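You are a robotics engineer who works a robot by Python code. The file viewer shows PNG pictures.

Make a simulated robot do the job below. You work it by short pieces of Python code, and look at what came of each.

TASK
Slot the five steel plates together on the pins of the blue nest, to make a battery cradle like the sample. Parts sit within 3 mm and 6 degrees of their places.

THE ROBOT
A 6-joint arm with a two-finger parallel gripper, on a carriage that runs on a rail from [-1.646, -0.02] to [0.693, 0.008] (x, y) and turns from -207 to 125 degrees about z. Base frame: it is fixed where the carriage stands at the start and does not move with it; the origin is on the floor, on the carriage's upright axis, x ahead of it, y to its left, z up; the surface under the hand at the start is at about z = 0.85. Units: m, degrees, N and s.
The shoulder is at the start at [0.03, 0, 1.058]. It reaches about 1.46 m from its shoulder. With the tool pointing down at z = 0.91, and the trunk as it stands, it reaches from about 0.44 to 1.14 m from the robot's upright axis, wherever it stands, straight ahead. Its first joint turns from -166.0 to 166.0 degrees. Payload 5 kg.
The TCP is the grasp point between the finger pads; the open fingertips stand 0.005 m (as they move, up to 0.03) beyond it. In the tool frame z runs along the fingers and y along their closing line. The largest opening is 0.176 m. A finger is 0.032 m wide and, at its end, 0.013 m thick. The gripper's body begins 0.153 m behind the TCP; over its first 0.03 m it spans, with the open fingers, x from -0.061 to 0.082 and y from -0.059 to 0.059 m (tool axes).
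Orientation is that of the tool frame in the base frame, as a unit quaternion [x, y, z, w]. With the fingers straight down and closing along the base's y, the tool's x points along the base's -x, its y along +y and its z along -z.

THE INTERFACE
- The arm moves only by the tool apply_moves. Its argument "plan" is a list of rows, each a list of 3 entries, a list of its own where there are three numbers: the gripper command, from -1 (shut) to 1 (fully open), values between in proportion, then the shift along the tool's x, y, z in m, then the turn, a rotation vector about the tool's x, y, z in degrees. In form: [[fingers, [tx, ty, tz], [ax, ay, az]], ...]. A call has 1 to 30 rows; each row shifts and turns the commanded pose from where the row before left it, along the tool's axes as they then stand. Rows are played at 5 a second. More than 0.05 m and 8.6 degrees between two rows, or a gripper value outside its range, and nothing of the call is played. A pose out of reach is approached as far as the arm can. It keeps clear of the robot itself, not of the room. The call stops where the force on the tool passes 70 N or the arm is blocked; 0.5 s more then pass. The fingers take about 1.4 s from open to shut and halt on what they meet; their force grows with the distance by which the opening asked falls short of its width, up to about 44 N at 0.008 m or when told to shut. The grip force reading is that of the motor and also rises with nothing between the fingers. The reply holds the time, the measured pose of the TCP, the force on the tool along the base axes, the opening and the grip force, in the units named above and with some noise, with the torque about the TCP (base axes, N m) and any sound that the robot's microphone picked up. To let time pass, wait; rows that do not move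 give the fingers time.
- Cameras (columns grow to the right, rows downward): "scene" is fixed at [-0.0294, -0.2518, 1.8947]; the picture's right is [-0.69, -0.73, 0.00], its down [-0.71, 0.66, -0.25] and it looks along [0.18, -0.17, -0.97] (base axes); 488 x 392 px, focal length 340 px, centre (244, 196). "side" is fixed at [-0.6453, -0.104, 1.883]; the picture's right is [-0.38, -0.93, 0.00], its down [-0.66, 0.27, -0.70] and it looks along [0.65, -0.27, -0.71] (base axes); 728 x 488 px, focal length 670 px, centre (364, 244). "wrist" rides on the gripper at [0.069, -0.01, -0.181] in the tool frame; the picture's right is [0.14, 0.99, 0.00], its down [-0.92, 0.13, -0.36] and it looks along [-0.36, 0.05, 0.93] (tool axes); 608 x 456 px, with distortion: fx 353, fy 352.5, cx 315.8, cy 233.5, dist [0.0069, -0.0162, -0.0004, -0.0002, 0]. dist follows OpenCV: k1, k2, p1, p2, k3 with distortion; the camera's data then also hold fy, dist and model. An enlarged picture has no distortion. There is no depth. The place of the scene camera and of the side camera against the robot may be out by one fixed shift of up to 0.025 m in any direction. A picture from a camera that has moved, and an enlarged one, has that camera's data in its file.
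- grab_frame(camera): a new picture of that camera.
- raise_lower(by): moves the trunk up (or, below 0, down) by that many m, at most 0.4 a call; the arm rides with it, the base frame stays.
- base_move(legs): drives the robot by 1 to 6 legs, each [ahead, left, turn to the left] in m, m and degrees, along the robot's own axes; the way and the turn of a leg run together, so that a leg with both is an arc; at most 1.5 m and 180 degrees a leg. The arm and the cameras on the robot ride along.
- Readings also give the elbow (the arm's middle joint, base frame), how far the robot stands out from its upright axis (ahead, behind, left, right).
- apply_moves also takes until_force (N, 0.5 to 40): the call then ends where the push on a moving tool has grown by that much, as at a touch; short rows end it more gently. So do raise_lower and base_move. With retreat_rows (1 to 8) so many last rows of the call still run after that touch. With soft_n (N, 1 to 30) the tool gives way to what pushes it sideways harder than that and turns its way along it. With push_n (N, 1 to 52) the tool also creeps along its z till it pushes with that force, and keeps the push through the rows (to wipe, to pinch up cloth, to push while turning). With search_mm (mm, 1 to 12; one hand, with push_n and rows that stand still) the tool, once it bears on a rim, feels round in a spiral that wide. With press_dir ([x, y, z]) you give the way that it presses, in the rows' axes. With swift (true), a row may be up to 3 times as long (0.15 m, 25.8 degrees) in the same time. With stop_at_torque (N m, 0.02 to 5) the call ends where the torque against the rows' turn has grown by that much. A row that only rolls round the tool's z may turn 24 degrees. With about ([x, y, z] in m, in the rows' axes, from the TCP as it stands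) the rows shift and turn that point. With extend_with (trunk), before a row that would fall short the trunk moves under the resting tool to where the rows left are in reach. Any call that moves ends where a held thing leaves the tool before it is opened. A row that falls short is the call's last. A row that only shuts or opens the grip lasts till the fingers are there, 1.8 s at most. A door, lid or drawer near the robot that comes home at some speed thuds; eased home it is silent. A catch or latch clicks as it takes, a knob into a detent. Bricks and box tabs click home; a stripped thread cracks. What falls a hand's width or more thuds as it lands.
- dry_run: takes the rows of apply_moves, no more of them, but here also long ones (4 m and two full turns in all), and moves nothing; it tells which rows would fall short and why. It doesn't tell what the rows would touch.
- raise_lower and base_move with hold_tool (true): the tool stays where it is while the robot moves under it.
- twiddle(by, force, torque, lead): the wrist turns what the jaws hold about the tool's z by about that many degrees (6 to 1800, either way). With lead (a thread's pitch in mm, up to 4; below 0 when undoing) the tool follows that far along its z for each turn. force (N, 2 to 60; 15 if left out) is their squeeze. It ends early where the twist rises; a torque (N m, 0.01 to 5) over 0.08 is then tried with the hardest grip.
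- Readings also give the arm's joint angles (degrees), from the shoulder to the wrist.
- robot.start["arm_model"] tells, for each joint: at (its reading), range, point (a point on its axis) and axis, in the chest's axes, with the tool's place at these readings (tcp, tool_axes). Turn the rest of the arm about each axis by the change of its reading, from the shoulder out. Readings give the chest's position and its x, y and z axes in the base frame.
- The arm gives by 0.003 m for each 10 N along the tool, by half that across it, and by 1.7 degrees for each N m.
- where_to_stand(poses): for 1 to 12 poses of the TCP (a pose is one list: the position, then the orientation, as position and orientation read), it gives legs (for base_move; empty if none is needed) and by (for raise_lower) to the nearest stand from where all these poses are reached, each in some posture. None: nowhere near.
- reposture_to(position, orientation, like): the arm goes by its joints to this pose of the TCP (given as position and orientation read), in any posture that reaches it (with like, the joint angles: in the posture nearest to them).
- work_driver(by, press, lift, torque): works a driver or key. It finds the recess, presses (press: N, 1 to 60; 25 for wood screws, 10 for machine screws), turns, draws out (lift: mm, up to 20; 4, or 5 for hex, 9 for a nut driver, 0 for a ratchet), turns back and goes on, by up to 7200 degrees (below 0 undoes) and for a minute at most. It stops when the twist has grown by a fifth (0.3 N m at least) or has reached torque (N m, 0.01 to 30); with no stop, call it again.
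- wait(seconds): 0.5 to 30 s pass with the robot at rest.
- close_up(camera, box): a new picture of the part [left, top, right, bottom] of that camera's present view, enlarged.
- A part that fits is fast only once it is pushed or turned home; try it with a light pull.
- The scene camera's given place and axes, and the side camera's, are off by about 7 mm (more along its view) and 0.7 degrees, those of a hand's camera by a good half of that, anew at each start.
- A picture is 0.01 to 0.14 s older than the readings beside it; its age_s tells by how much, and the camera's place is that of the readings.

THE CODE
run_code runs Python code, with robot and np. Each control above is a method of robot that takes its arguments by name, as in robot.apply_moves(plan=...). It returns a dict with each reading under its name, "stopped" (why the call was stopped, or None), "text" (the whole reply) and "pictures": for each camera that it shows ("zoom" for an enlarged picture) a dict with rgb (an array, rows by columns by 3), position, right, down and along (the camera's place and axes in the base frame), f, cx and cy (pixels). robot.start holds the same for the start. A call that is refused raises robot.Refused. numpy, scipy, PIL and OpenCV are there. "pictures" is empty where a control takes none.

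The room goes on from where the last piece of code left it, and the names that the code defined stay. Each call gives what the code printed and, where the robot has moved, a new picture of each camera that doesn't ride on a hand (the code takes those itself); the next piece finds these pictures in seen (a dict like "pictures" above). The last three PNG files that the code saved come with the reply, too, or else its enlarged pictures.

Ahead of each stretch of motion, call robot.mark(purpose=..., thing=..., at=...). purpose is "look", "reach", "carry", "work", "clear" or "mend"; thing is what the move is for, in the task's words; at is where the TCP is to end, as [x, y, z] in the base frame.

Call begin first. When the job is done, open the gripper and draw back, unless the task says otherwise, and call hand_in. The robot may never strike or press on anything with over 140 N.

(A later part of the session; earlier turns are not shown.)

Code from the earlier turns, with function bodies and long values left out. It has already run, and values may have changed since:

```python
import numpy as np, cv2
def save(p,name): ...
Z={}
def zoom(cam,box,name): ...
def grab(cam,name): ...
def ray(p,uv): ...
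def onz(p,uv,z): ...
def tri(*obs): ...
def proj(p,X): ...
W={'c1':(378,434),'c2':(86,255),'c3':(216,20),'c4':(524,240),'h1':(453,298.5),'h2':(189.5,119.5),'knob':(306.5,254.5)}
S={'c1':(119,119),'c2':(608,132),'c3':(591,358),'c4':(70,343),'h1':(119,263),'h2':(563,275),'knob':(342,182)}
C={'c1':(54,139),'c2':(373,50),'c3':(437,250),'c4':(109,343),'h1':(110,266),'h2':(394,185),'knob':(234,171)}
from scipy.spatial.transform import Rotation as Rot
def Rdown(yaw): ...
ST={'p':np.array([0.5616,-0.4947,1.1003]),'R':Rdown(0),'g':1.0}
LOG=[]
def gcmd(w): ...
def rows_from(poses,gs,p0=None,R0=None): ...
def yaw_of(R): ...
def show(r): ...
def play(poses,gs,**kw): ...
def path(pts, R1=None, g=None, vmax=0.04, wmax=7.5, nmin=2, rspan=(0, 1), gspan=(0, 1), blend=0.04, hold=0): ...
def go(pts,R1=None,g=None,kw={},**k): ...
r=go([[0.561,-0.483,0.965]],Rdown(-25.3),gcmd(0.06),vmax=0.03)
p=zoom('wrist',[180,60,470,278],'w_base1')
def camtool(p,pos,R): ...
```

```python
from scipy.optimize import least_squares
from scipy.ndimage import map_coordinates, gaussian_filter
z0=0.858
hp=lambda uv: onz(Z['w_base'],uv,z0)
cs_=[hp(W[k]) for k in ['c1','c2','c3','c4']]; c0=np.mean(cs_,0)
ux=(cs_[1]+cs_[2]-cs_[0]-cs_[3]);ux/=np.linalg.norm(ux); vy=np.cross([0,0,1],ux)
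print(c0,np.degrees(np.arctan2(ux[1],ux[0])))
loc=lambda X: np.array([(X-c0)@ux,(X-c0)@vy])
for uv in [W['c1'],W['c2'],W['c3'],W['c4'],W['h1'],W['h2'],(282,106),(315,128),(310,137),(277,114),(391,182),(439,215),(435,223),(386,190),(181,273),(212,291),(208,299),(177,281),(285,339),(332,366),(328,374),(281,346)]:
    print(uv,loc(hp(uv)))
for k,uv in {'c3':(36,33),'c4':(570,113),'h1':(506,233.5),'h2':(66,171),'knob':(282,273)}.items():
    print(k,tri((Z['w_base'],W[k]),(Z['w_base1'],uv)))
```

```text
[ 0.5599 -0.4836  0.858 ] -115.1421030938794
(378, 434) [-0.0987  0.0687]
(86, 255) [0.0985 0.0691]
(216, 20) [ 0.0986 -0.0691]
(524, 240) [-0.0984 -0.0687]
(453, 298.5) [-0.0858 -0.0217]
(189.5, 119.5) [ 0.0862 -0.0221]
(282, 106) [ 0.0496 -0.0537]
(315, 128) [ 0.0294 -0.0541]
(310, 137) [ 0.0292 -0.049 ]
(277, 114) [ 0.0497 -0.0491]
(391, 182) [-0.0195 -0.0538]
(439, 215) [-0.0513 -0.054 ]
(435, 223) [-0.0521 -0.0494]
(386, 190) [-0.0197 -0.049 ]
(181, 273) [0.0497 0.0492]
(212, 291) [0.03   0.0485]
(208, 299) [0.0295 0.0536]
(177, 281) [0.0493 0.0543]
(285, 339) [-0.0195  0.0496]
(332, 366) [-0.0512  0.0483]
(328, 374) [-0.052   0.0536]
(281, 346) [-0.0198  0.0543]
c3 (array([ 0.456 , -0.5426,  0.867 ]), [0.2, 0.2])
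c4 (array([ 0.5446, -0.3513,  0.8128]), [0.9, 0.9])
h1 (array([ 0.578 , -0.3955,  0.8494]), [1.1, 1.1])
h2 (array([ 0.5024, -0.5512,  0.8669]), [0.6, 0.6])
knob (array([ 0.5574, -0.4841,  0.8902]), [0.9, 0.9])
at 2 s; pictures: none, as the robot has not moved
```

```python
lib=r'''
import numpy as np, cv2
from scipy.optimize import least_squares
from scipy.ndimage import map_coordinates, gaussian_filter
from scipy.spatial.transform import Rotation as Rot
from PIL import Image
def cam_of(p,P,kind,name=None):
    Rc=np.c_[p['right'],p['down'],p['along']]
    u,_,vt=np.linalg.svd(Rc); Rc=u@vt
    o=np.array(p['position'],float)
    d=np.array([P[kind+'_'+k] for k in ('x','y','z','a','b','c')])
    if kind=='wrist':
        o=o+Rc@d[:3]
    else:
        o=o+d[:3]+np.array([P['sh_x'],P['sh_y'],P['sh_z']])
    Rc=Rc@Rot.from_rotvec(d[3:]).as_matrix()
    q=dict(p); q['position']=o; q['right'],q['down'],q['along']=Rc[:,0],Rc[:,1],Rc[:,2]
    return q
def pr(p,X):
    X=np.atleast_2d(X)-p['position']
    z=X@p['along'];x=X@p['right']/z;y=X@p['down']/z
    if p.get('dist') is not None:
        k1,k2,p1,p2,k3=p['dist'];r2=x*x+y*y;f=1+k1*r2+k2*r2**2+k3*r2**3
        x,y=x*f+2*p1*x*y+p2*(r2+2*x*x),y*f+p1*(r2+2*y*y)+2*p2*x*y
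    return np.c_[x*p['f']+p['cx'],y*p.get('fy',p['f'])+p['cy']]+PIX0
PIX0=-0.5
def curve(e,t):
    t=np.asarray(t)[:,None]
    if e[0]=='L': return e[1]+(e[2]-e[1])*t
    return e[1]+e[2]*np.cos(2*np.pi*t)+e[3]*np.sin(2*np.pi*t)
def sample(p,e,t):
    a=pr(p,curve(e,t)); b=pr(p,curve(e,np.asarray(t)+1e-3)); d=b-a; d/=np.linalg.norm(d,axis=1)[:,None]
    return a,np.c_[-d[:,1],d[:,0]]
def find(p,e,t0=0.08,t1=0.92,rng=4,step=4,thr=4,maxn=25):
    if '_g' not in p: p['_g']=[gaussian_filter(np.asarray(p['rgb'])[...,c].astype(float),0.7) for c in range(3)]
    a=pr(p,curve(e,np.linspace(t0,t1,20))); L=np.linalg.norm(np.diff(a,axis=0),axis=1).sum()
    n=int(np.clip(L/step,2,maxn)); t=np.linspace(t0,t1,n)
    a,nr=sample(p,e,t); s=np.arange(-rng-1,rng+1.01,0.25); out=[]
    H,Wd=p['_g'][0].shape
    for ti,ai,ni in zip(t,a,nr):
        if not(rng+2<ai[0]<Wd-rng-3 and rng+2<ai[1]<H-rng-3): continue
        tg=np.array([ni[1],-ni[0]]); prof=0
        for k in (-1,0,1):
            q=ai+k*tg+s[:,None]*ni
            prof=prof+np.array([map_coordinates(g,[q[:,1],q[:,0]],order=1) for g in p['_g']])/3
        gr=np.linalg.norm(prof[:,4:]-prof[:,:-4],axis=0)/np.sqrt(3); ss=s[2:-2]
        pk=[i for i in range(1,len(gr)-1) if gr[i]>=gr[i-1] and gr[i]>gr[i+1] and gr[i]>thr]
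        if not pk: continue
        i=max(pk,key=lambda i: gr[i]*np.exp(-0.5*(ss[i]/rng)**2))
        lo,hi=max(0,i-4),min(len(gr),i+5); w=np.clip(gr[lo:hi]-0.6*gr[i],0,None)
        out.append((ti,*(ai+ni*(w@ss[lo:hi]/w.sum()))))
    return np.array(out).reshape(-1,3)
'''
open('lib.py','w').write(lib); exec(lib)
P={};PRI={}
def par(k,v,s=None):
    P[k]=float(v); PRI[k]=(float(v),s)
for kind,st,sa in (('wrist',0.003,0.3),('scene',0.006,0.6),('side',0.006,0.6)):
    for k in 'xyz': par(kind+'_'+k,0,st)
    for k in 'abc': par(kind+'_'+k,0,np.radians(sa))
for k in 'xyz': par('sh_'+k,0,0.012)
for k,v in dict(bL=0.0985,bW=0.069,hu=0.086,hv=-0.022,hr=0.0052,sv=0.0515,sw=0.0026,l0=-0.0517,l1=-0.0196,s0=0.0295,s1=0.0496,kh=0.032,kr=0.0085,bt=0.005).items(): par(k,v,0.005)
for k,v in dict(b0_x=0.5599,b0_y=-0.4836,b0_z=0.858).items(): par(k,v,0.02)
par('b0_t',np.radians(-115.14),0.1)
def frame(P,n):
    R=Rot.from_euler('z',P[n+'_t'])
    if n+'_a' in P: R=R*Rot.from_rotvec([P[n+'_a'],P[n+'_b'],0])
    M=R.as_matrix(); o=np.array([P[n+'_x'],P[n+'_y'],P[n+'_z']])
    return o,M
def base_edges(P,n):
    o,M=frame(P,n); T=lambda u,v,w=0: o+M@np.array([u,v,w]); E={}
    L,Wd=P['bL'],P['bW']
    E['+u']=('L',T(L,-Wd),T(L,Wd));E['-u']=('L',T(-L,-Wd),T(-L,Wd));E['+v']=('L',T(-L,Wd),T(L,Wd));E['-v']=('L',T(-L,-Wd),T(L,-Wd))
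    for s,sn in ((1,'+'),(-1,'-')):
        E['h'+sn]=('C',T(s*P['hu'],P['hv']),M[:,0]*P['hr'],M[:,1]*P['hr'])
        for nm in 'ls':
            a,b=P[nm+'0'],P[nm+'1'];v0,v1=s*P['sv']-P['sw'],s*P['sv']+P['sw']
            E[nm+sn+'a']=('L',T(a,v0),T(b,v0));E[nm+sn+'b']=('L',T(a,v1),T(b,v1));E[nm+sn+'c']=('L',T(a,v0),T(a,v1));E[nm+sn+'d']=('L',T(b,v0),T(b,v1))
    E['k']=('C',T(0,0,P['kh']),M[:,0]*P['kr'],M[:,1]*P['kr'])
    return E
MODELS={'b0':base_edges}
KIND={}
def kind_of(n): return {'w':'wrist','s':'side','c':'scene'}[n[0]]
def cam(n,PP=None): return cam_of(Z[n],P if PP is None else PP,kind_of(n))
OBS={}   # (view,model)-> {edge: array}
SPEC={}
PTS=[]   # (view, fn(P)->X, uv, sigma)
def observe(view,model,edges=None,rng=3):
    if edges is None: edges=SPEC[(view,model)]
    SPEC[(view,model)]=edges
    E=MODELS[model](P,model); p=cam(view); o={}
    for e in edges:
        if isinstance(e,str): e=(e,)+((0,0.97) if E[e][0]=='C' else (0.06,0.94) if np.linalg.norm(E[e][2]-E[e][1])>0.012 else (0.3,0.7))
        f=find(p,E[e[0]],e[1],e[2],rng=rng)
        if '_g' in p: Z[view]['_g']=p['_g']
        if len(f): o[e[0]]=np.vstack([o[e[0]],f]) if e[0] in o else f
    OBS[(view,model)]=o
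EXTRA=[]
def resid(PP,keys=None,pts=True,detail=False):
    out=[];D={};EE={};CC={}
    for (v,m),o in OBS.items():
        if keys is not None and (v,m) not in keys: continue
        if m not in EE: EE[m]=MODELS[m](PP,m)
        if v not in CC: CC[v]=cam(v,PP)
        rr=[]
        for e,f in o.items():
            a,nr=sample(CC[v],EE[m][e],f[:,0]); rr.append(((f[:,1:]-a)*nr).sum(1))
        if rr:
            rr=np.concatenate(rr); D[(v,m)]=rr; out.append(rr/0.6)
    if pts:
        for v,fn,uv,sg in PTS:
            if v not in CC: CC[v]=cam(v,PP)
            d=pr(CC[v],fn(PP))[0]-uv; out.append(d/sg); D.setdefault((v,'pts'),[]); D[(v,'pts')]=np.r_[D[(v,'pts')],d]
    for fn in EXTRA: out.append(np.atleast_1d(fn(PP)))
    return D if detail else np.concatenate(out)
def solve(free=None,keys=None,pts=True,verbose=True):
    free=[k for k in P] if free is None else free
    x0=np.array([P[k] for k in free]); mu=np.array([PRI[k][0] for k in free]); sg=np.array([PRI[k][1] for k in free])
    def f(x):
        PP=dict(P);PP.update(zip(free,x)); r=resid(PP,keys,pts)
        r=np.sign(r)*np.sqrt(np.log1p(r*r/2)*2)
        return np.r_[r,(x-mu)/sg]
    s=least_squares(f,x0,x_scale=0.001,diff_step=None,method='lm',max_nfev=3000)
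    P.update(zip(free,s.x)); cov=np.linalg.pinv(s.jac.T@s.jac)
    global SD; SD=dict(zip(free,np.sqrt(np.diag(cov))))
    if verbose:
        for k,v in resid(P,keys,pts,detail=True).items(): print(k,len(v),'med %.2f rms %.2f'%(np.median(abs(v)),np.sqrt(np.mean(v**2))))
def rep(*pre):
    print('; '.join('%s %.2f(%.2f)'%((k,)+((np.degrees(P[k]),np.degrees(SD.get(k,0))) if k[-2:] in('_a','_b','_c','_t') else (P[k]*1000,SD.get(k,0)*1000))) for k in P if not pre or k.startswith(pre)))
def draw(view,models,name,sc=2,box=None,edges=None):
    im=cv2.resize(np.asarray(Z[view]['rgb']).astype(np.uint8),None,fx=sc,fy=sc,interpolation=cv2.INTER_CUBIC); p=cam(view)
    for m in models:
        for k,e in MODELS[m](P,m).items():
            if edges and k not in edges: continue
            a=(pr(p,curve(e,np.linspace(0,1,30)))+0.5)*sc-0.5
            cv2.polylines(im,[np.round(np.clip(a,-1e4,1e4)*16).astype(np.int32)],False,(255,0,0),1,cv2.LINE_AA,4)
        for e,f in OBS.get((view,m),{}).items():
            for q in f: cv2.circle(im,tuple(np.round(((q[1:]+0.5)*sc-0.5)*16).astype(int).tolist()),20,(0,255,0),-1,cv2.LINE_AA,4)
    if box: im=im[int(box[1]*sc):int(box[3]*sc),int(box[0]*sc):int(box[2]*sc)]
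    Image.fromarray(im).save(name+'.png')
def bpt(m,k):
    def fn(P):
        o,M=frame(P,m); L,Wd=P['bL'],P['bW']
        return o+M@np.array({'c1':(-L,Wd,0),'c2':(L,Wd,0),'c3':(L,-Wd,0),'c4':(-L,-Wd,0),'h1':(-P['hu'],P['hv'],0),'h2':(P['hu'],P['hv'],0),'knob':(0,0,P['kh'])}[k])
    return fn
for v,D in (('w_base',W),('s_base',S),('c_base',C),('w_base1',{'c3':(36,33),'c4':(570,113),'h1':(506,233.5),'h2':(66,171),'knob':(282,273)})):
    for k,uv in D.items(): PTS.append((v,bpt('b0',k),np.array(uv,float),1.5))
solve(); rep()
allb=list(base_edges(P,'b0').keys())
for it in range(2):
    for v in ('w_base','s_base','c_base'): observe(v,'b0',allb,rng=2.5)
    observe('w_base1','b0',[k for k in allb if k not in('+u','-u','+v') and not k.startswith(('s+','l+'))]+[('+u',0.04,0.55),('-u',0.04,0.6),('+v',0.43,0.66),('l+a',0.5,0.95),('l+b',0.5,0.95),'l+d'],rng=2.5)
    solve()
rep()
for v in ('w_base','w_base1','s_base'): draw(v,['b0'],'d_'+v)
```

```text
('w_base', 'pts') 14 med 0.39 rms 0.48
('s_base', 'pts') 14 med 0.43 rms 0.64
('c_base', 'pts') 14 med 0.25 rms 0.46
('w_base1', 'pts') 10 med 0.36 rms 0.40
wrist_x 0.94(1.91); wrist_y -3.29(2.09); wrist_z -2.12(2.78); wrist_a 0.26(0.22); wrist_b -0.03(0.22); wrist_c 0.04(0.24); scene_x -1.85(5.15); scene_y -0.85(5.39); scene_z -1.18(5.08); scene_a -0.43(0.35); scene_b 0.20(0.33); scene_c -0.40(0.29); side_x 1.70(5.31); side_y -0.06(5.40); side_z -1.46(5.26); side_a -0.34(0.26); side_b -0.15(0.25); side_c 0.37(0.22); sh_x -0.59(8.01); sh_y -3.63(7.06); sh_z -10.55(7.59); bL 99.69(0.71); bW 69.67(0.54); hu 87.09(0.66); hv -21.80(0.39); hr 5.20(5.00); sv 51.50(5.00); sw 2.60(5.00); l0 -51.70(5.00); l1 -19.60(5.00); s0 29.50(5.00); s1 49.60(5.00); kh 26.20(0.76); kr 8.50(5.00); bt 5.00(5.00); b0_x 554.72(1.37); b0_y -483.17(1.48);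 b0_z 854.10(3.90); b0_t -115.20(0.25)
('w_base', 'b0') 243 med 0.09 rms 0.20
('s_base', 'b0') 284 med 0.15 rms 0.30
('c_base', 'b0') 235 med 0.05 rms 0.22
('w_base1', 'b0') 235 med 0.11 rms 0.32
('w_base', 'pts') 14 med 0.38 rms 0.60
('s_base', 'pts') 14 med 0.57 rms 0.86
('c_base', 'pts') 14 med 0.30 rms 0.71
('w_base1', 'pts') 10 med 0.44 rms 0.71
('w_base', 'b0') 253 med 0.08 rms 0.14
('s_base', 'b0') 289 med 0.16 rms 0.33
('c_base', 'b0') 241 med 0.06 rms 0.12
('w_base1', 'b0') 252 med 0.11 rms 0.22
('w_base', 'pts') 14 med 0.38 rms 0.56
('s_base', 'pts') 14 med 0.54 rms 0.88
('c_base', 'pts') 14 med 0.35 rms 0.72
('w_base1', 'pts') 10 med 0.23 rms 0.61
wrist_x -1.93(0.69); wrist_y -3.55(1.18); wrist_z -2.39(2.69); wrist_a 0.42(0.07); wrist_b 0.29(0.10); wrist_c 0.16(0.21); scene_x -0.47(4.09); scene_y -2.36(4.26); scene_z 0.58(4.07); scene_a -0.70(0.08); scene_b 0.26(0.12); scene_c -0.31(0.22); side_x 1.62(4.11); side_y 0.79(4.43); side_z -4.13(4.07); side_a -0.25(0.04); side_b -0.11(0.16); side_c 0.33(0.16); sh_x 4.65(4.30); sh_y -6.49(5.22); sh_z -14.20(4.86); bL 99.13(0.11); bW 69.37(0.08); hu 86.41(0.10); hv -21.82(0.05); hr 5.39(0.03); sv 51.56(0.06); sw 2.34(0.02); l0 -52.06(0.10); l1 -19.39(0.08); s0 29.41(0.08); s1 50.11(0.10); kh 25.44(0.09); kr 9.63(0.03); bt 5.00(5.00); b0_x 552.84(0.33); b0_y -483.94(0.41); b0_z 856.80(2.92); b0_t -115.25(0.22)
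at 2 s; pictures: d_w_base.png, d_w_base1.png, d_s_base.png
```

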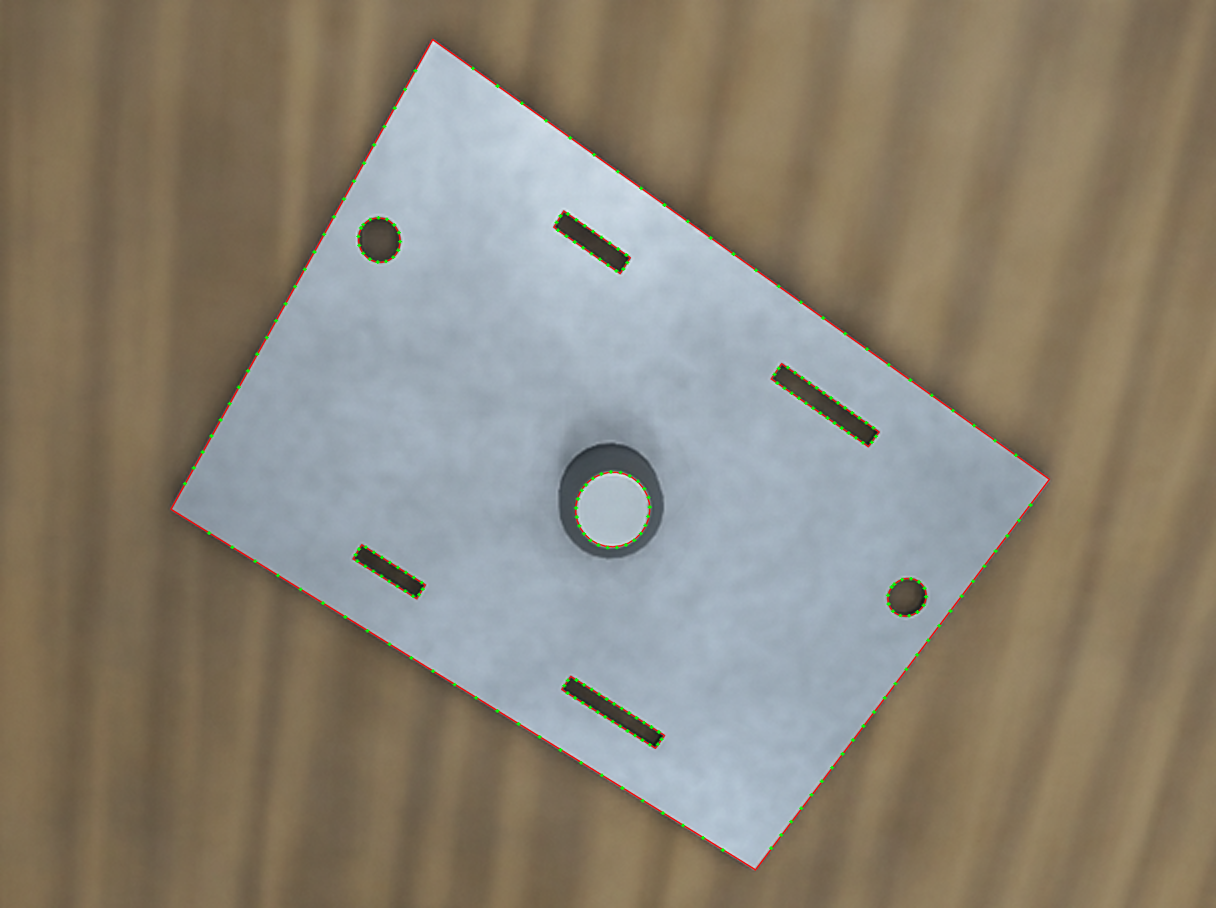

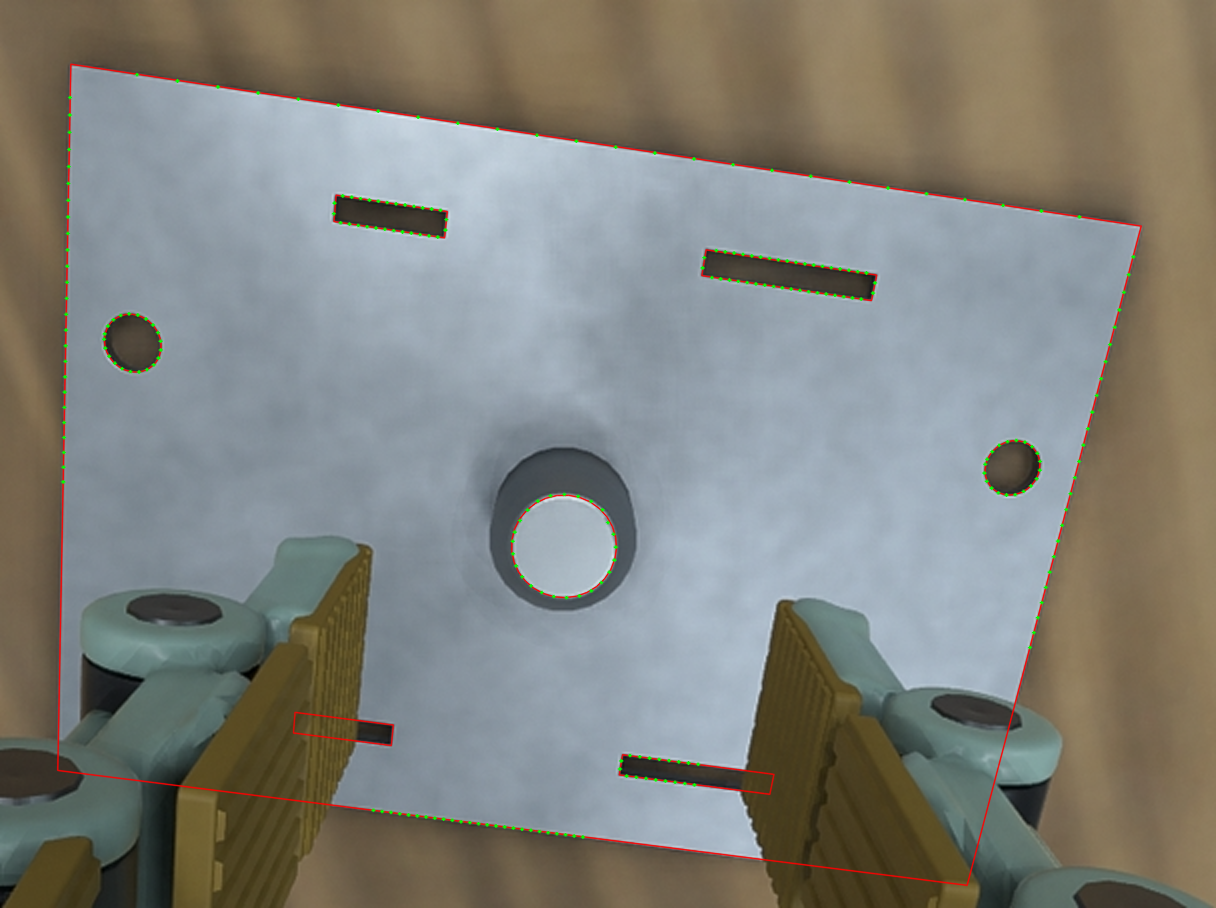

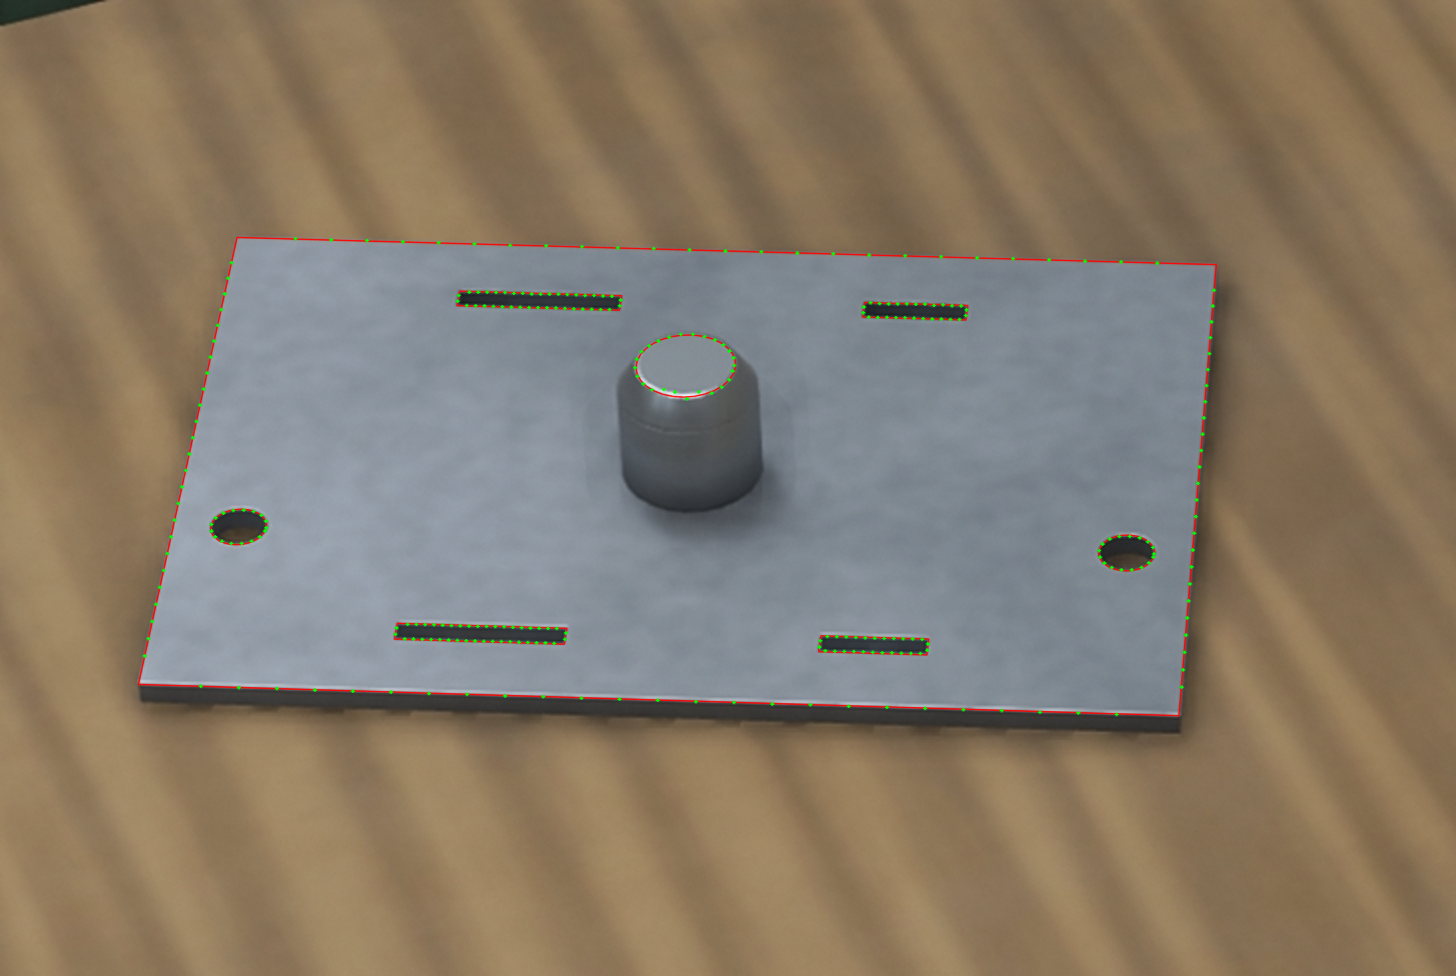

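```python
zoom('wrist',[190,170,450,350],'w_f1')
zoom('side',[280,95,355,150],'s_f1')
zoom('scene',[132,52,192,100],'c_f1')
MT,MR=camtool(Z['w0'],np.array([0.5616,-0.4947,1.1003]),Rdown(0))
u_,_,vt_=np.linalg.svd(MR);MR=u_@vt_
def toolpose(p):
    Rc=np.c_[p['right'],p['down'],p['along']];u,_,vt=np.linalg.svd(Rc);Rc=u@vt
    R=Rc@MR.T; return np.array(p['position'])-R@MT,R
o,R=toolpose(Z['w1']);print(o,R)
for v in ('w_f1','s_f1','c_f1'):
    im=cv2.resize(np.asarray(Z[v]['rgb']).astype(np.uint8),None,fx=2,fy=2,interpolation=cv2.INTER_CUBIC)
    for s in (1,-1):
        X=np.array([[.016,s*.03,0],[.016,s*.03,.03],[-.016,s*.03,.03],[-.016,s*.03,0]])@R.T+o
        a=(pr(cam(v),X)+.5)*2-.5
        cv2.polylines(im,[np.round(a*16).astype(np.int32)],True,(255,0,0),1,cv2.LINE_AA,4)
    Image.fromarray(im).save('d_'+v+'.png')
```

```text
[ 0.5612 -0.4845  0.9653] [[-0.9055  0.4243 -0.0012]
 [ 0.4243  0.9055 -0.0036]
 [-0.0005 -0.0038 -1.    ]]
at 2 s; pictures: d_w_f1.png, d_s_f1.png, d_c_f1.png
```

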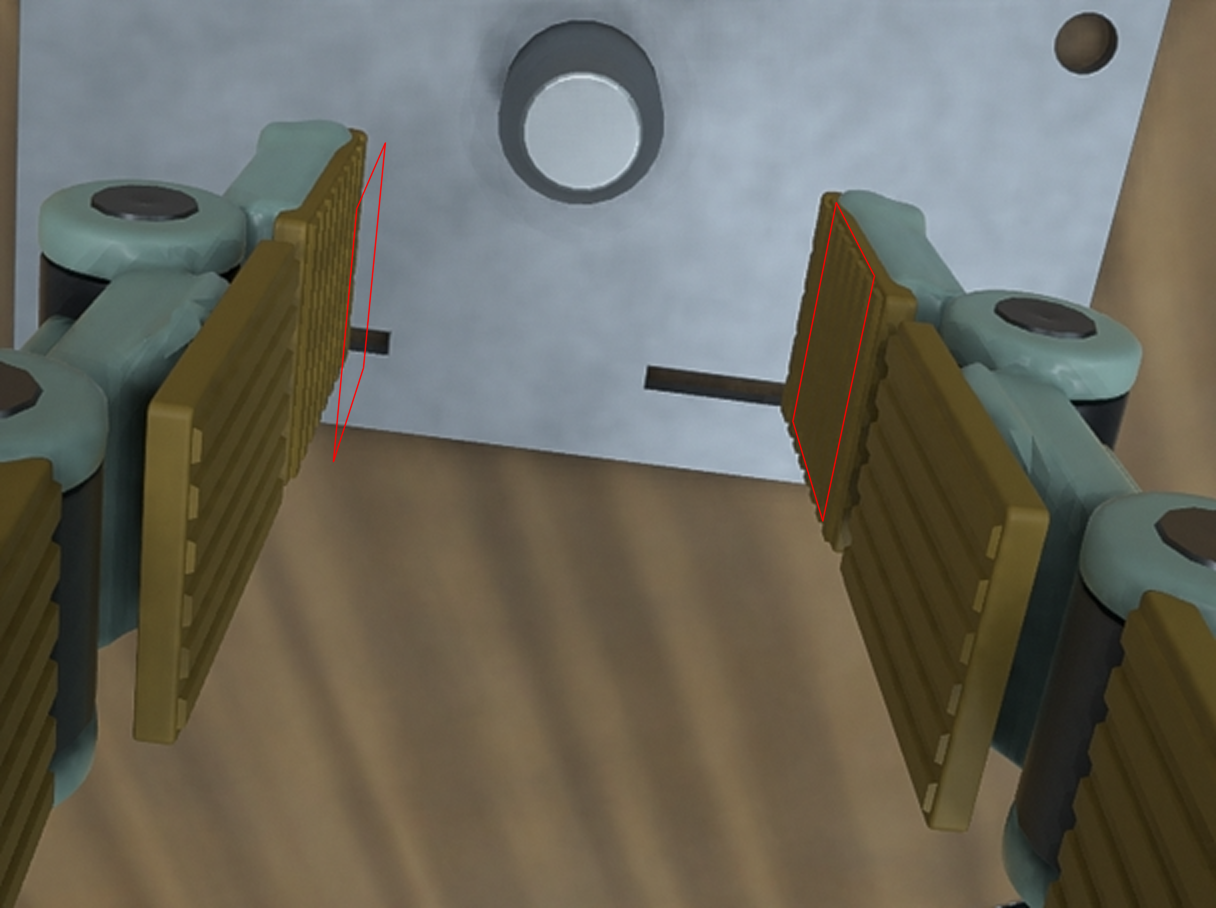

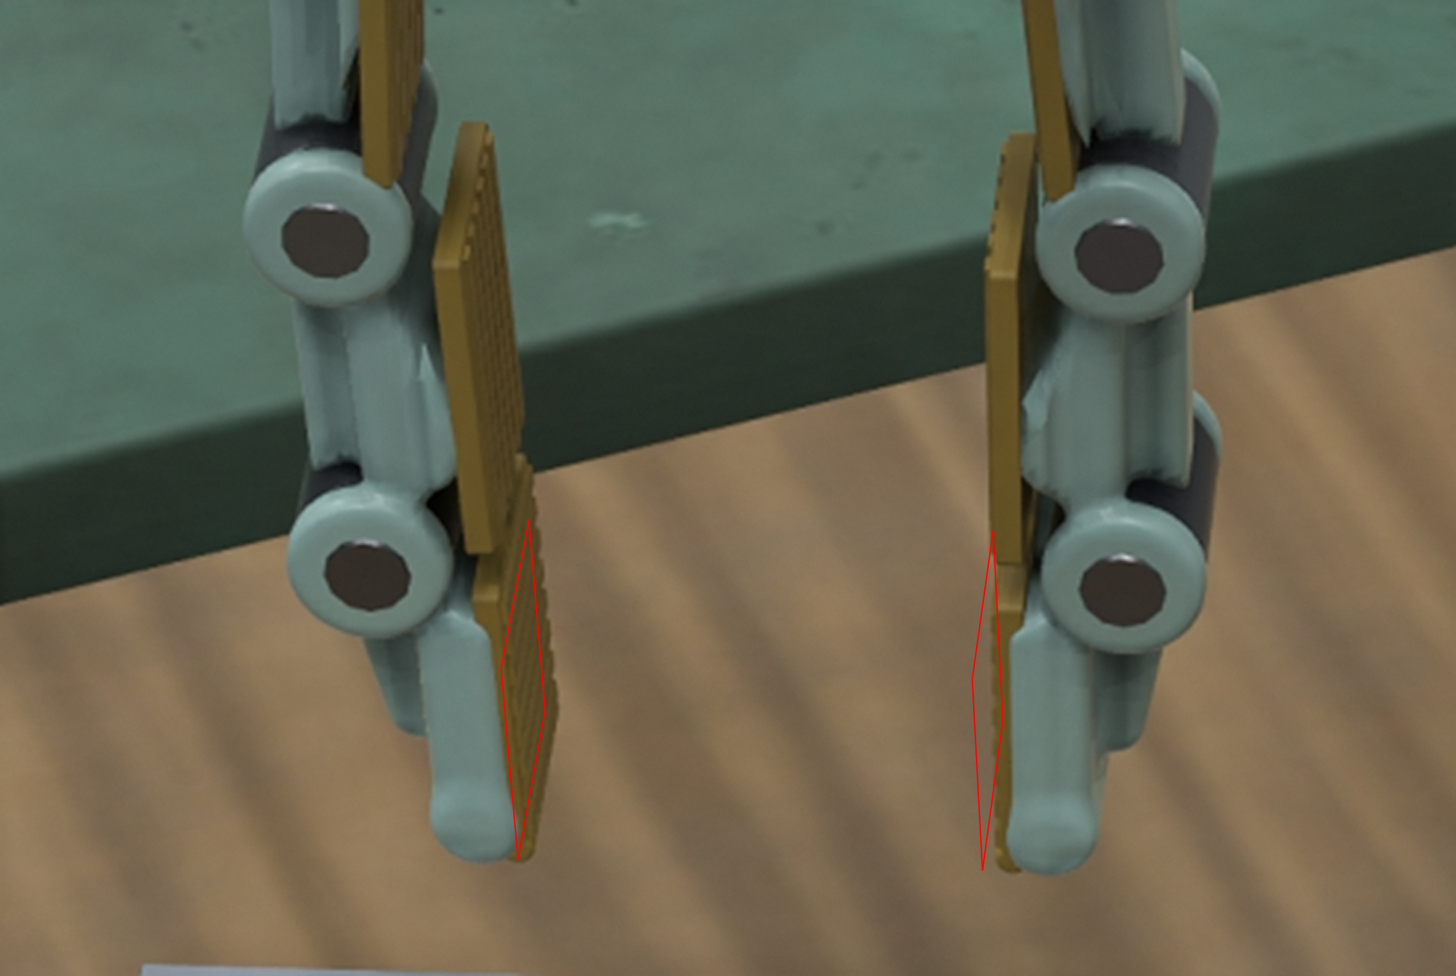

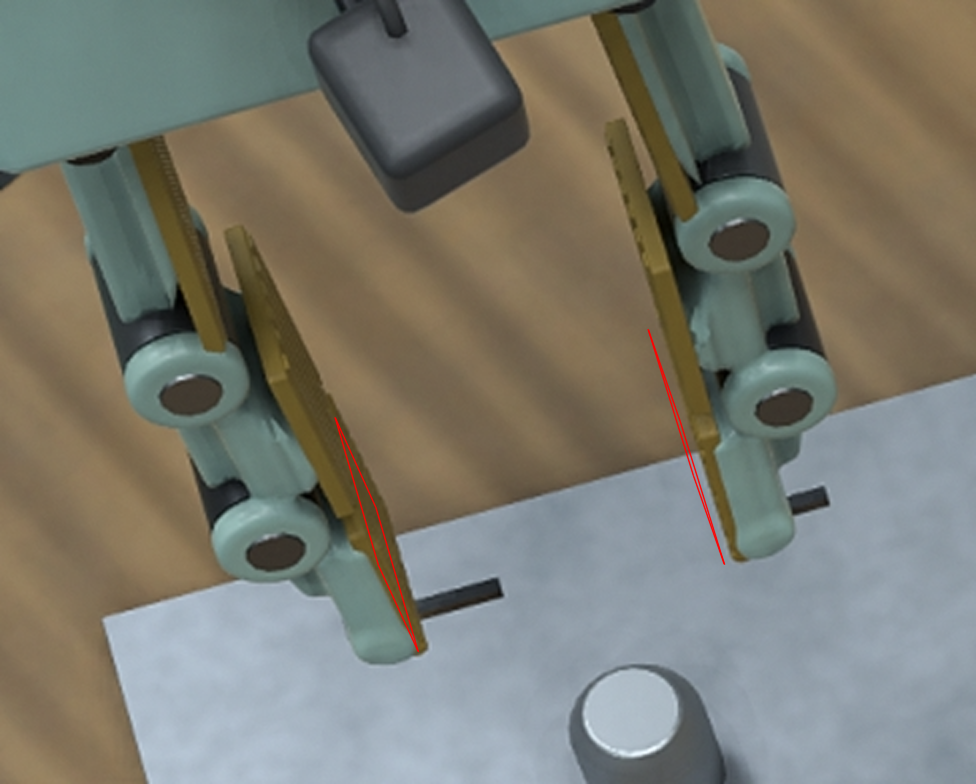

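```python
POSE={}  # wrist view -> pose name
def addpose(nm,views,p):
    for k in 'xyz': par(nm+'_'+k,0,0.0004)
    for k in 'abc': par(nm+'_'+k,0,np.radians(0.1))
    TP[nm]=toolpose(p)
    for v in views: POSE[v]=nm
TP={}
def tool(P,nm):
    o,R=TP[nm]; dR=Rot.from_rotvec([P[nm+'_a'],P[nm+'_b'],P[nm+'_c']]).as_matrix()
    return o+np.array([P[nm+'_x'],P[nm+'_y'],P[nm+'_z']]),dR@R
def cam(n,PP=None):
    PP=P if PP is None else PP
    q=cam_of(Z[n],PP,kind_of(n))
    if n in POSE:
        o0,R0=TP[POSE[n]]; o,R=tool(PP,POSE[n]); D=R@R0.T
        q['position']=o+D@(q['position']-o0)
        for k in('right','down','along'): q[k]=D@q[k]
    return q
addpose('p0',['w0','w_base'],Z['w0']); addpose('p1',['w1','w_base1','w_f1'],Z['w1'])
PTS.clear()
for k,v in dict(fd_x=.02,fd_y=.047,fd_z=-.005,fm_x=.02,fm_y=.05,fm_z=-.05,pm_x=.016,pm_y=.034,pm_z=-.05,pm_z2=-0.01,pt_x=.016,pt_y=0.03,pt_z=.03,pt_z2=-.008).items(): par(k,v,0.01)
PRI['pt_y']=(0.03,0.0005)
def fpt(pose,kx,sx,ky,sy,kz):
    def fn(P):
        o,R=tool(P,pose); return o+R@np.array([sx*P[kx],sy*P[ky],P[kz]])
    return fn
h=lambda uv:(np.array(uv,float)+.5)/2-.5
for v,L in {'w_f1':[('fd',1,-1,(143,202)),('fd',1,1,(1046,317)),('pm',1,-1,(148,402)),('pm',-1,-1,(134,740)),('pm',1,1,(1048,514)),('pm',-1,1,(968,829)),('pt',1,-1,(367,131)),('pt',1,1,(822,194)),('pt',-1,1,(782,410))],
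 's_f1':[('fd',1,1,(367,575)),('fm',1,1,(325,241)),('fd',1,-1,(1122,591)),('fm',1,-1,(1119,256)),('pm',1,1,(435,262)),('pm',-1,1,(462,124)),('pm',1,-1,(1016,277)),('pm',-1,-1,(1036,135)),('pt',1,1,(533,860)),('pt',1,-1,(997,871)),('pt',-1,1,(560,705))],
 'c_f1':[('fd',1,1,(275,551)),('fm',1,1,(190,395)),('fd',1,-1,(783,406)),('fm',1,-1,(739,239)),('pt',1,1,(428,652)),('pt',1,-1,(734,562))]}.items():
    for n,sx,sy,uv in L: PTS.append((v,fpt('p1',n+'_x',sx,n+'_y',sy,n+'_z'),h(uv),0.5 if n[0]=='f' else 1.2))
for i in range(2): solve(verbose=i)
rep()
```

```text
('w_base', 'b0') 253 med 0.08 rms 0.14
('s_base', 'b0') 289 med 0.16 rms 0.34
('c_base', 'b0') 241 med 0.08 rms 0.14
('w_base1', 'b0') 252 med 0.12 rms 0.22
('w_f1', 'pts') 18 med 0.36 rms 0.77
('s_f1', 'pts') 22 med 0.38 rms 0.87
('c_f1', 'pts') 12 med 0.41 rms 0.44
wrist_x 0.73(0.24); wrist_y -2.73(0.97); wrist_z 0.52(2.34); wrist_a 0.40(0.09); wrist_b 0.14(0.07); wrist_c 0.24(0.06); scene_x -1.07(4.11); scene_y -3.00(4.06); scene_z -0.68(4.06); scene_a -0.62(0.06); scene_b 0.19(0.06); scene_c -0.19(0.10); side_x 2.28(4.30); side_y 2.27(4.12); side_z -3.28(4.05); side_a -0.26(0.04); side_b -0.03(0.08); side_c 0.42(0.07); sh_x 4.97(5.01); sh_y -3.20(4.40); sh_z -15.86(5.15); bL 99.29(0.37); bW 69.50(0.26); hu 86.55(0.32); hv -21.86(0.09); hr 5.40(0.03); sv 51.65(0.19); sw 2.34(0.02); l0 -52.16(0.21); l1 -19.43(0.10); s0 29.45(0.13); s1 50.19(0.20); kh 25.47(0.13); kr 9.65(0.05); bt 5.00(5.00); b0_x 555.04(0.43); b0_y -482.25(0.34); b0_z 853.82(2.80); b0_t -115.37(0.10); p0_x 0.18(0.33); p0_y -0.36(0.32); p0_z 0.13(0.37); p0_a 0.02(0.07); p0_b -0.05(0.08); p0_c 0.02(0.07); p1_x -0.19(0.33); p1_y 0.37(0.32); p1_z -0.11(0.37); p1_a 0.05(0.06); p1_b 0.05(0.08); p1_c -0.01(0.07); fd_x 17.22(0.23); fd_y 47.80(0.19); fd_z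 -13.44(2.57); fm_x 16.79(0.48); fm_y 49.04(0.20); fm_z -62.90(2.55); pm_x 15.59(0.14); pm_y 36.18(0.17); pm_z -58.84(2.54); pm_z2 -10.00(10.00); pt_x 15.93(0.21); pt_y 30.03(0.17); pt_z 31.45(2.62); pt_z2 -8.00(10.00)
at 2 s; pictures: none, as the robot has not moved
```

```python
robot.mark(purpose='reach',thing='base plate',at=[0.555,-0.482,0.888])
po,gs=path([[0.555,-0.482,0.93],[0.555,-0.482,0.888]],Rdown(-25.37),gcmd(0.046),vmax=0.02)
po+=[po[-1]];gs+=[-1.0]
r=play(po,gs)
grab('wrist','w2'); zoom('side',[275,110,375,195],'s_g2')
print(toolpose(Z['w2']))
```

```text
t 4.4 pos [0.555, -0.4824, 0.889] yaw -25.07 z [-0.0028 -0.0035 -1.    ] F [0.8, -1.5, 0.8] T [-0.04, -0.11, 0.08] open 0.0282 grip 43.0 stopped None
(array([ 0.5558, -0.482 ,  0.8883]), array([[-0.9051,  0.4253, -0.0018],
       [ 0.4253,  0.9051, -0.0049],
       [-0.0005, -0.0052, -1.    ]]))
at 4 s; pictures: scene, side, w2.png, s_g2.png
```

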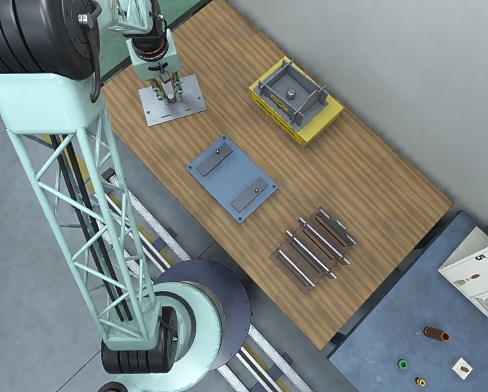

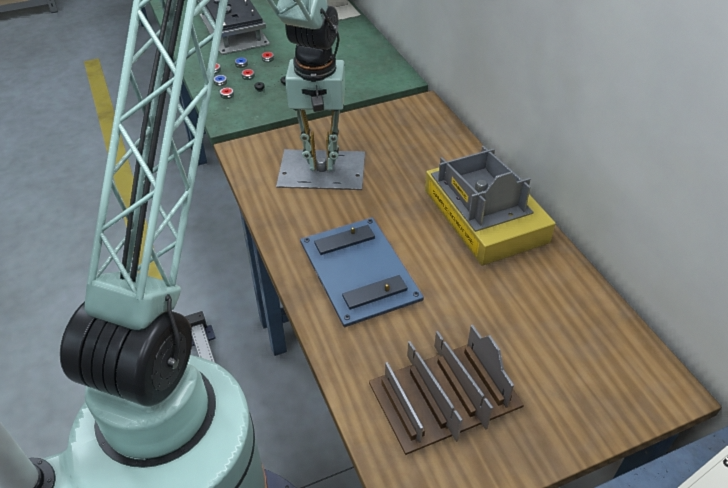

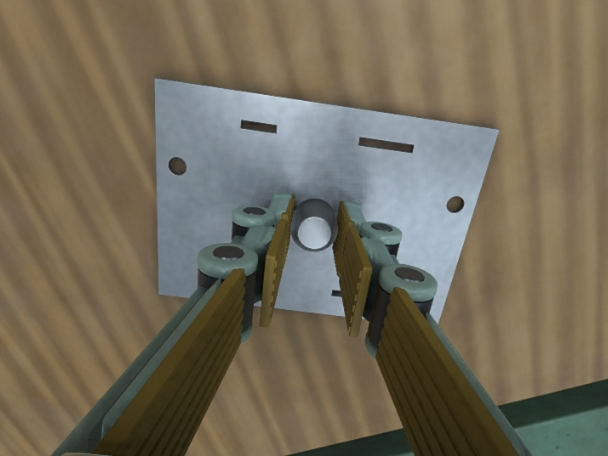

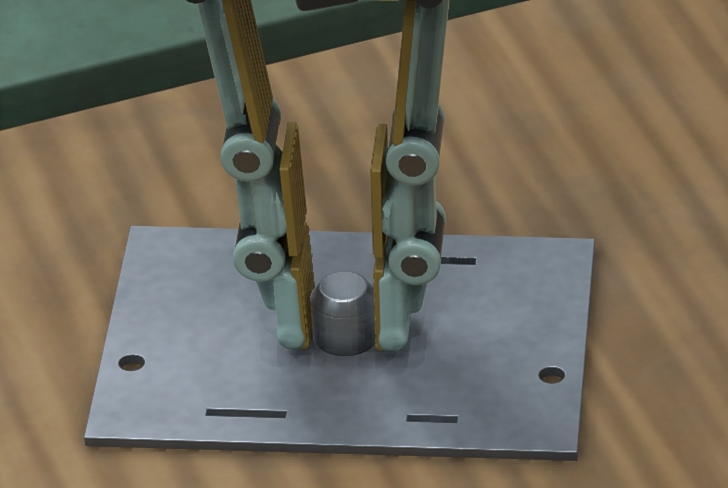

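```python
zoom('wrist',[140,65,510,342],'w_base2'); addpose('p2',['w2','w_base2'],Z['w2'])
def T3(*obs): return tri(*[(cam(v),np.array(uv)+0.5) for v,uv in obs])
for n,a,b in [('pin1',(314,73),(184,87)),('pin2',(453,305),(340,240)),('n1',(101,120),(56,153)),('n2',(396,31),(211,15)),('n3',(603,354),(429,229)),('n4',(279,465),(274,376)),
 ('ra1',(158,126),(98,153)),('ra2',(378,59),(213,50)),('ra3',(405,106),(245,82)),('ra4',(183,174),(130,185)),('rb1',(272,340),(237,295)),('rb2',(504,264),(352,187)),('rb3',(537,316),(385,220)),('rb4',(301,394),(271,329))]:
    print(n,T3(('s_nest',a),('c_nest',b)))
zoom('side',[335,215,375,245],'s_pin1'); zoom('scene',[205,142,230,162],'c_pin1');zoom('side',[368,275,408,302],'s_pin2'); zoom('scene',[244,181,269,201],'c_pin2')
def mosaic(names,out,h=400):
    ims=[np.asarray(Z[n]['rgb']).astype(np.uint8) for n in names]
    Image.fromarray(np.hstack([cv2.resize(i,(int(i.shape[1]*h/i.shape[0]),h)) for i in ims])).save(out+'.png')
mosaic(['s_pin1','c_pin1'],'m1');mosaic(['s_pin2','c_pin2'],'m2'); draw('w_base2',['b0'],'d1')
```

```text
pin1 (array([ 0.3046, -0.4617,  0.8877]), [0.3, 0.3])
pin2 (array([ 0.1345, -0.4655,  0.8851]), [0.2, 0.2])
n1 (array([ 0.3418, -0.3569,  0.8597]), [0.0, 0.0])
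n2 (array([ 0.3448, -0.5246,  0.8597]), [0.3, 0.3])
n3 (array([ 0.0976, -0.5274,  0.861 ]), [0.4, 0.4])
n4 (array([ 0.0959, -0.3612,  0.8597]), [0.2, 0.2])
ra1 (array([ 0.3155, -0.3797,  0.8708]), [0.0, 0.0])
ra2 (array([ 0.3176, -0.5027,  0.871 ]), [0.3, 0.3])
ra3 (array([ 0.281 , -0.503 ,  0.8697]), [0.0, 0.0])
ra4 (array([ 0.2797, -0.3806,  0.8694]), [0.2, 0.2])
rb1 (array([ 0.1589, -0.3821,  0.8707]), [0.0, 0.0])
rb2 (array([ 0.1612, -0.5047,  0.8699]), [0.1, 0.1])
rb3 (array([ 0.1248, -0.5052,  0.8697]), [0.2, 0.2])
rb4 (array([ 0.1221, -0.3827,  0.8716]), [0.2, 0.2])
at 4 s; pictures: m1.png, m2.png, d1.png
```

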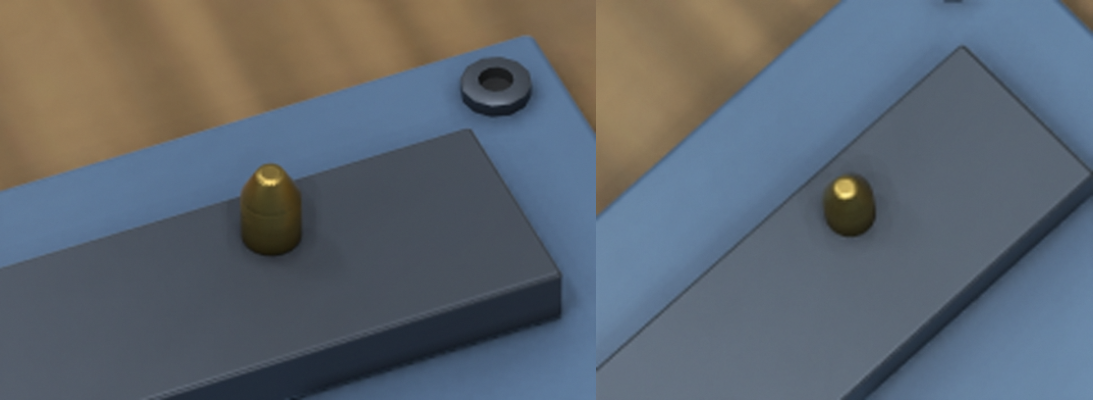

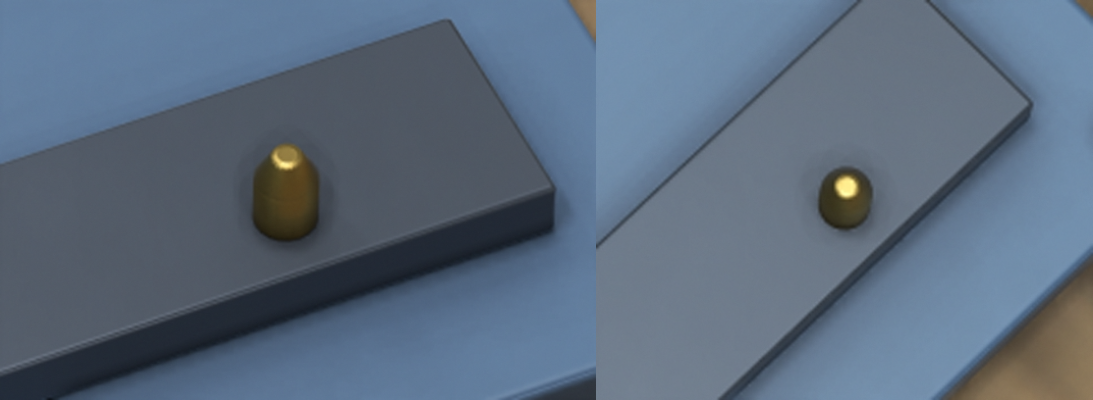

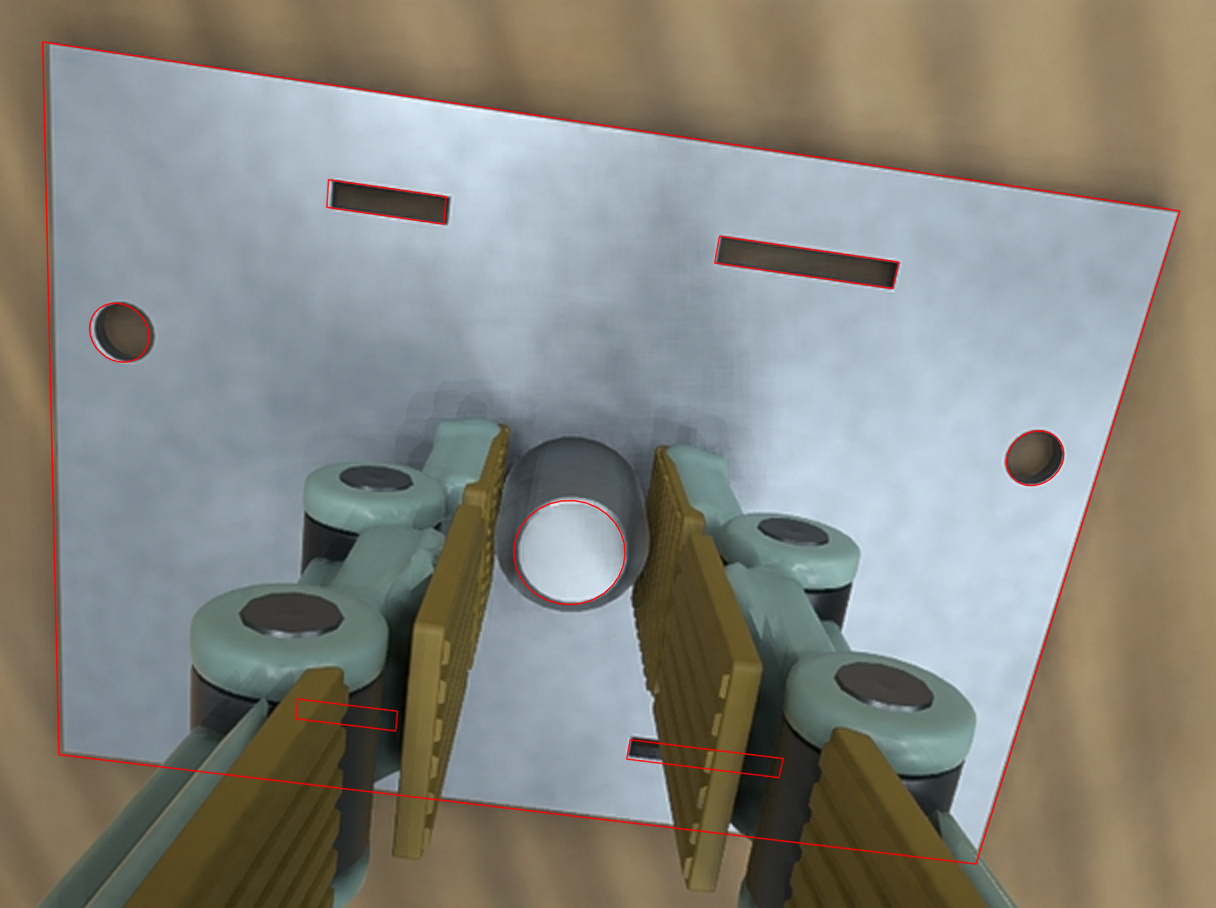

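```python
ed2=[k for k in allb if k not in('+u','-u','+v') and not k.startswith(('s+','l+'))]+[('+u',0.04,0.95),('-u',0.04,0.9),('+v',0.42,0.55),('+v',0.88,0.98)]
observe('w_base2','b0',ed2,rng=4)
for k,v in dict(n_x=0.2200,n_y=-0.4425,n_z=0.870,nL=0.1232,nW=0.0835,nz=-0.0105,ru0=0.060,ru1=0.0967,rv=0.0613,ph=0.016,pr=0.0018).items(): par(k,v,0.01)
par('n_t',np.radians(1.0),0.05)
def nest_edges(P,n):
    o,M=frame(P,n); T=lambda u,v,w=0: o+M@np.array([u,v,w]); E={}
    L,Wd,z=P['nL'],P['nW'],P['nz']
    E['+u']=('L',T(L,-Wd,z),T(L,Wd,z));E['-u']=('L',T(-L,-Wd,z),T(-L,Wd,z));E['+v']=('L',T(-L,Wd,z),T(L,Wd,z));E['-v']=('L',T(-L,-Wd,z),T(L,-Wd,z))
    for s,sn in ((1,'+'),(-1,'-')):
        a,b,v=s*P['ru0'],s*P['ru1'],P['rv']
        E['r'+sn+'i']=('L',T(a,-v),T(a,v));E['r'+sn+'o']=('L',T(b,-v),T(b,v));E['r'+sn+'+']=('L',T(a,v),T(b,v));E['r'+sn+'-']=('L',T(a,-v),T(b,-v))
        E['p'+sn]=('C',T(s*P['hu'],P['hv'],P['ph']),M[:,0]*P['pr'],M[:,1]*P['pr'])
        for s2,sn2 in ((1,'+'),(-1,'-')):
            E['w'+sn+sn2]=('C',T(s*P['wu'],s2*P['wv'],P['wz']),M[:,0]*P['wr'],M[:,1]*P['wr'])
    return E
for n,a,b in [('w1',(127,121),(75,151)),('w2',(385,44),(210,31)),('w3',(571,340),(409,227)),('w4',(291,434),(274,355))]:
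    print(n,T3(('s_nest',a),('c_nest',b)))
MODELS['n']=nest_edges
robot.mark(purpose='carry',thing='base plate',at=[0.220,-0.4425,0.908])
po,gs=path([[0.555,-0.482,0.965],[0.22,-0.4425,0.965],[0.22,-0.4425,0.942]],Rdown(91.0),vmax=0.03,wmax=7,rspan=(0.1,0.95),hold=2)
print(len(po),robot.dry_run(plan=rows_from(po,gs))['text'])
r=play(po,gs)
print(r['joint angles'])
grab('wrist','w3'); zoom('side',[290,190,440,330],'s_g3');zoom('scene',[175,125,290,228],'c_g3');zoom('wrist',[110,40,540,362],'w_base3')
print(toolpose(Z['w3']))
```

```text
w1 (array([ 0.3313, -0.3682,  0.8644]), [0.3, 0.3])
w2 (array([ 0.3337, -0.5136,  0.8638]), [0.2, 0.2])
w3 (array([ 0.1089, -0.5161,  0.8642]), [0.1, 0.1])
w4 (array([ 0.107 , -0.3716,  0.8647]), [0.2, 0.2])
25 every row is in reach
t 9.5 pos [0.2183, -0.4425, 0.9417] yaw 90.81 z [-0.0043  0.0042 -1.    ] F [0.7, 0.2, -12.4] T [0.01, -0.04, 0.0] open 0.0282 grip 43.5 stopped None
[66.8, 16.1, 0.0, 136.1, -0.3, 28.0, -157.3]
(array([ 0.2191, -0.4433,  0.941 ]), array([[ 0.0159, -0.9999, -0.004 ],
       [-0.9999, -0.0159,  0.0004],
       [-0.0004,  0.004 , -1.    ]]))
at 10 s; pictures: scene, side, s_g3.png, c_g3.png, w_base3.png
```

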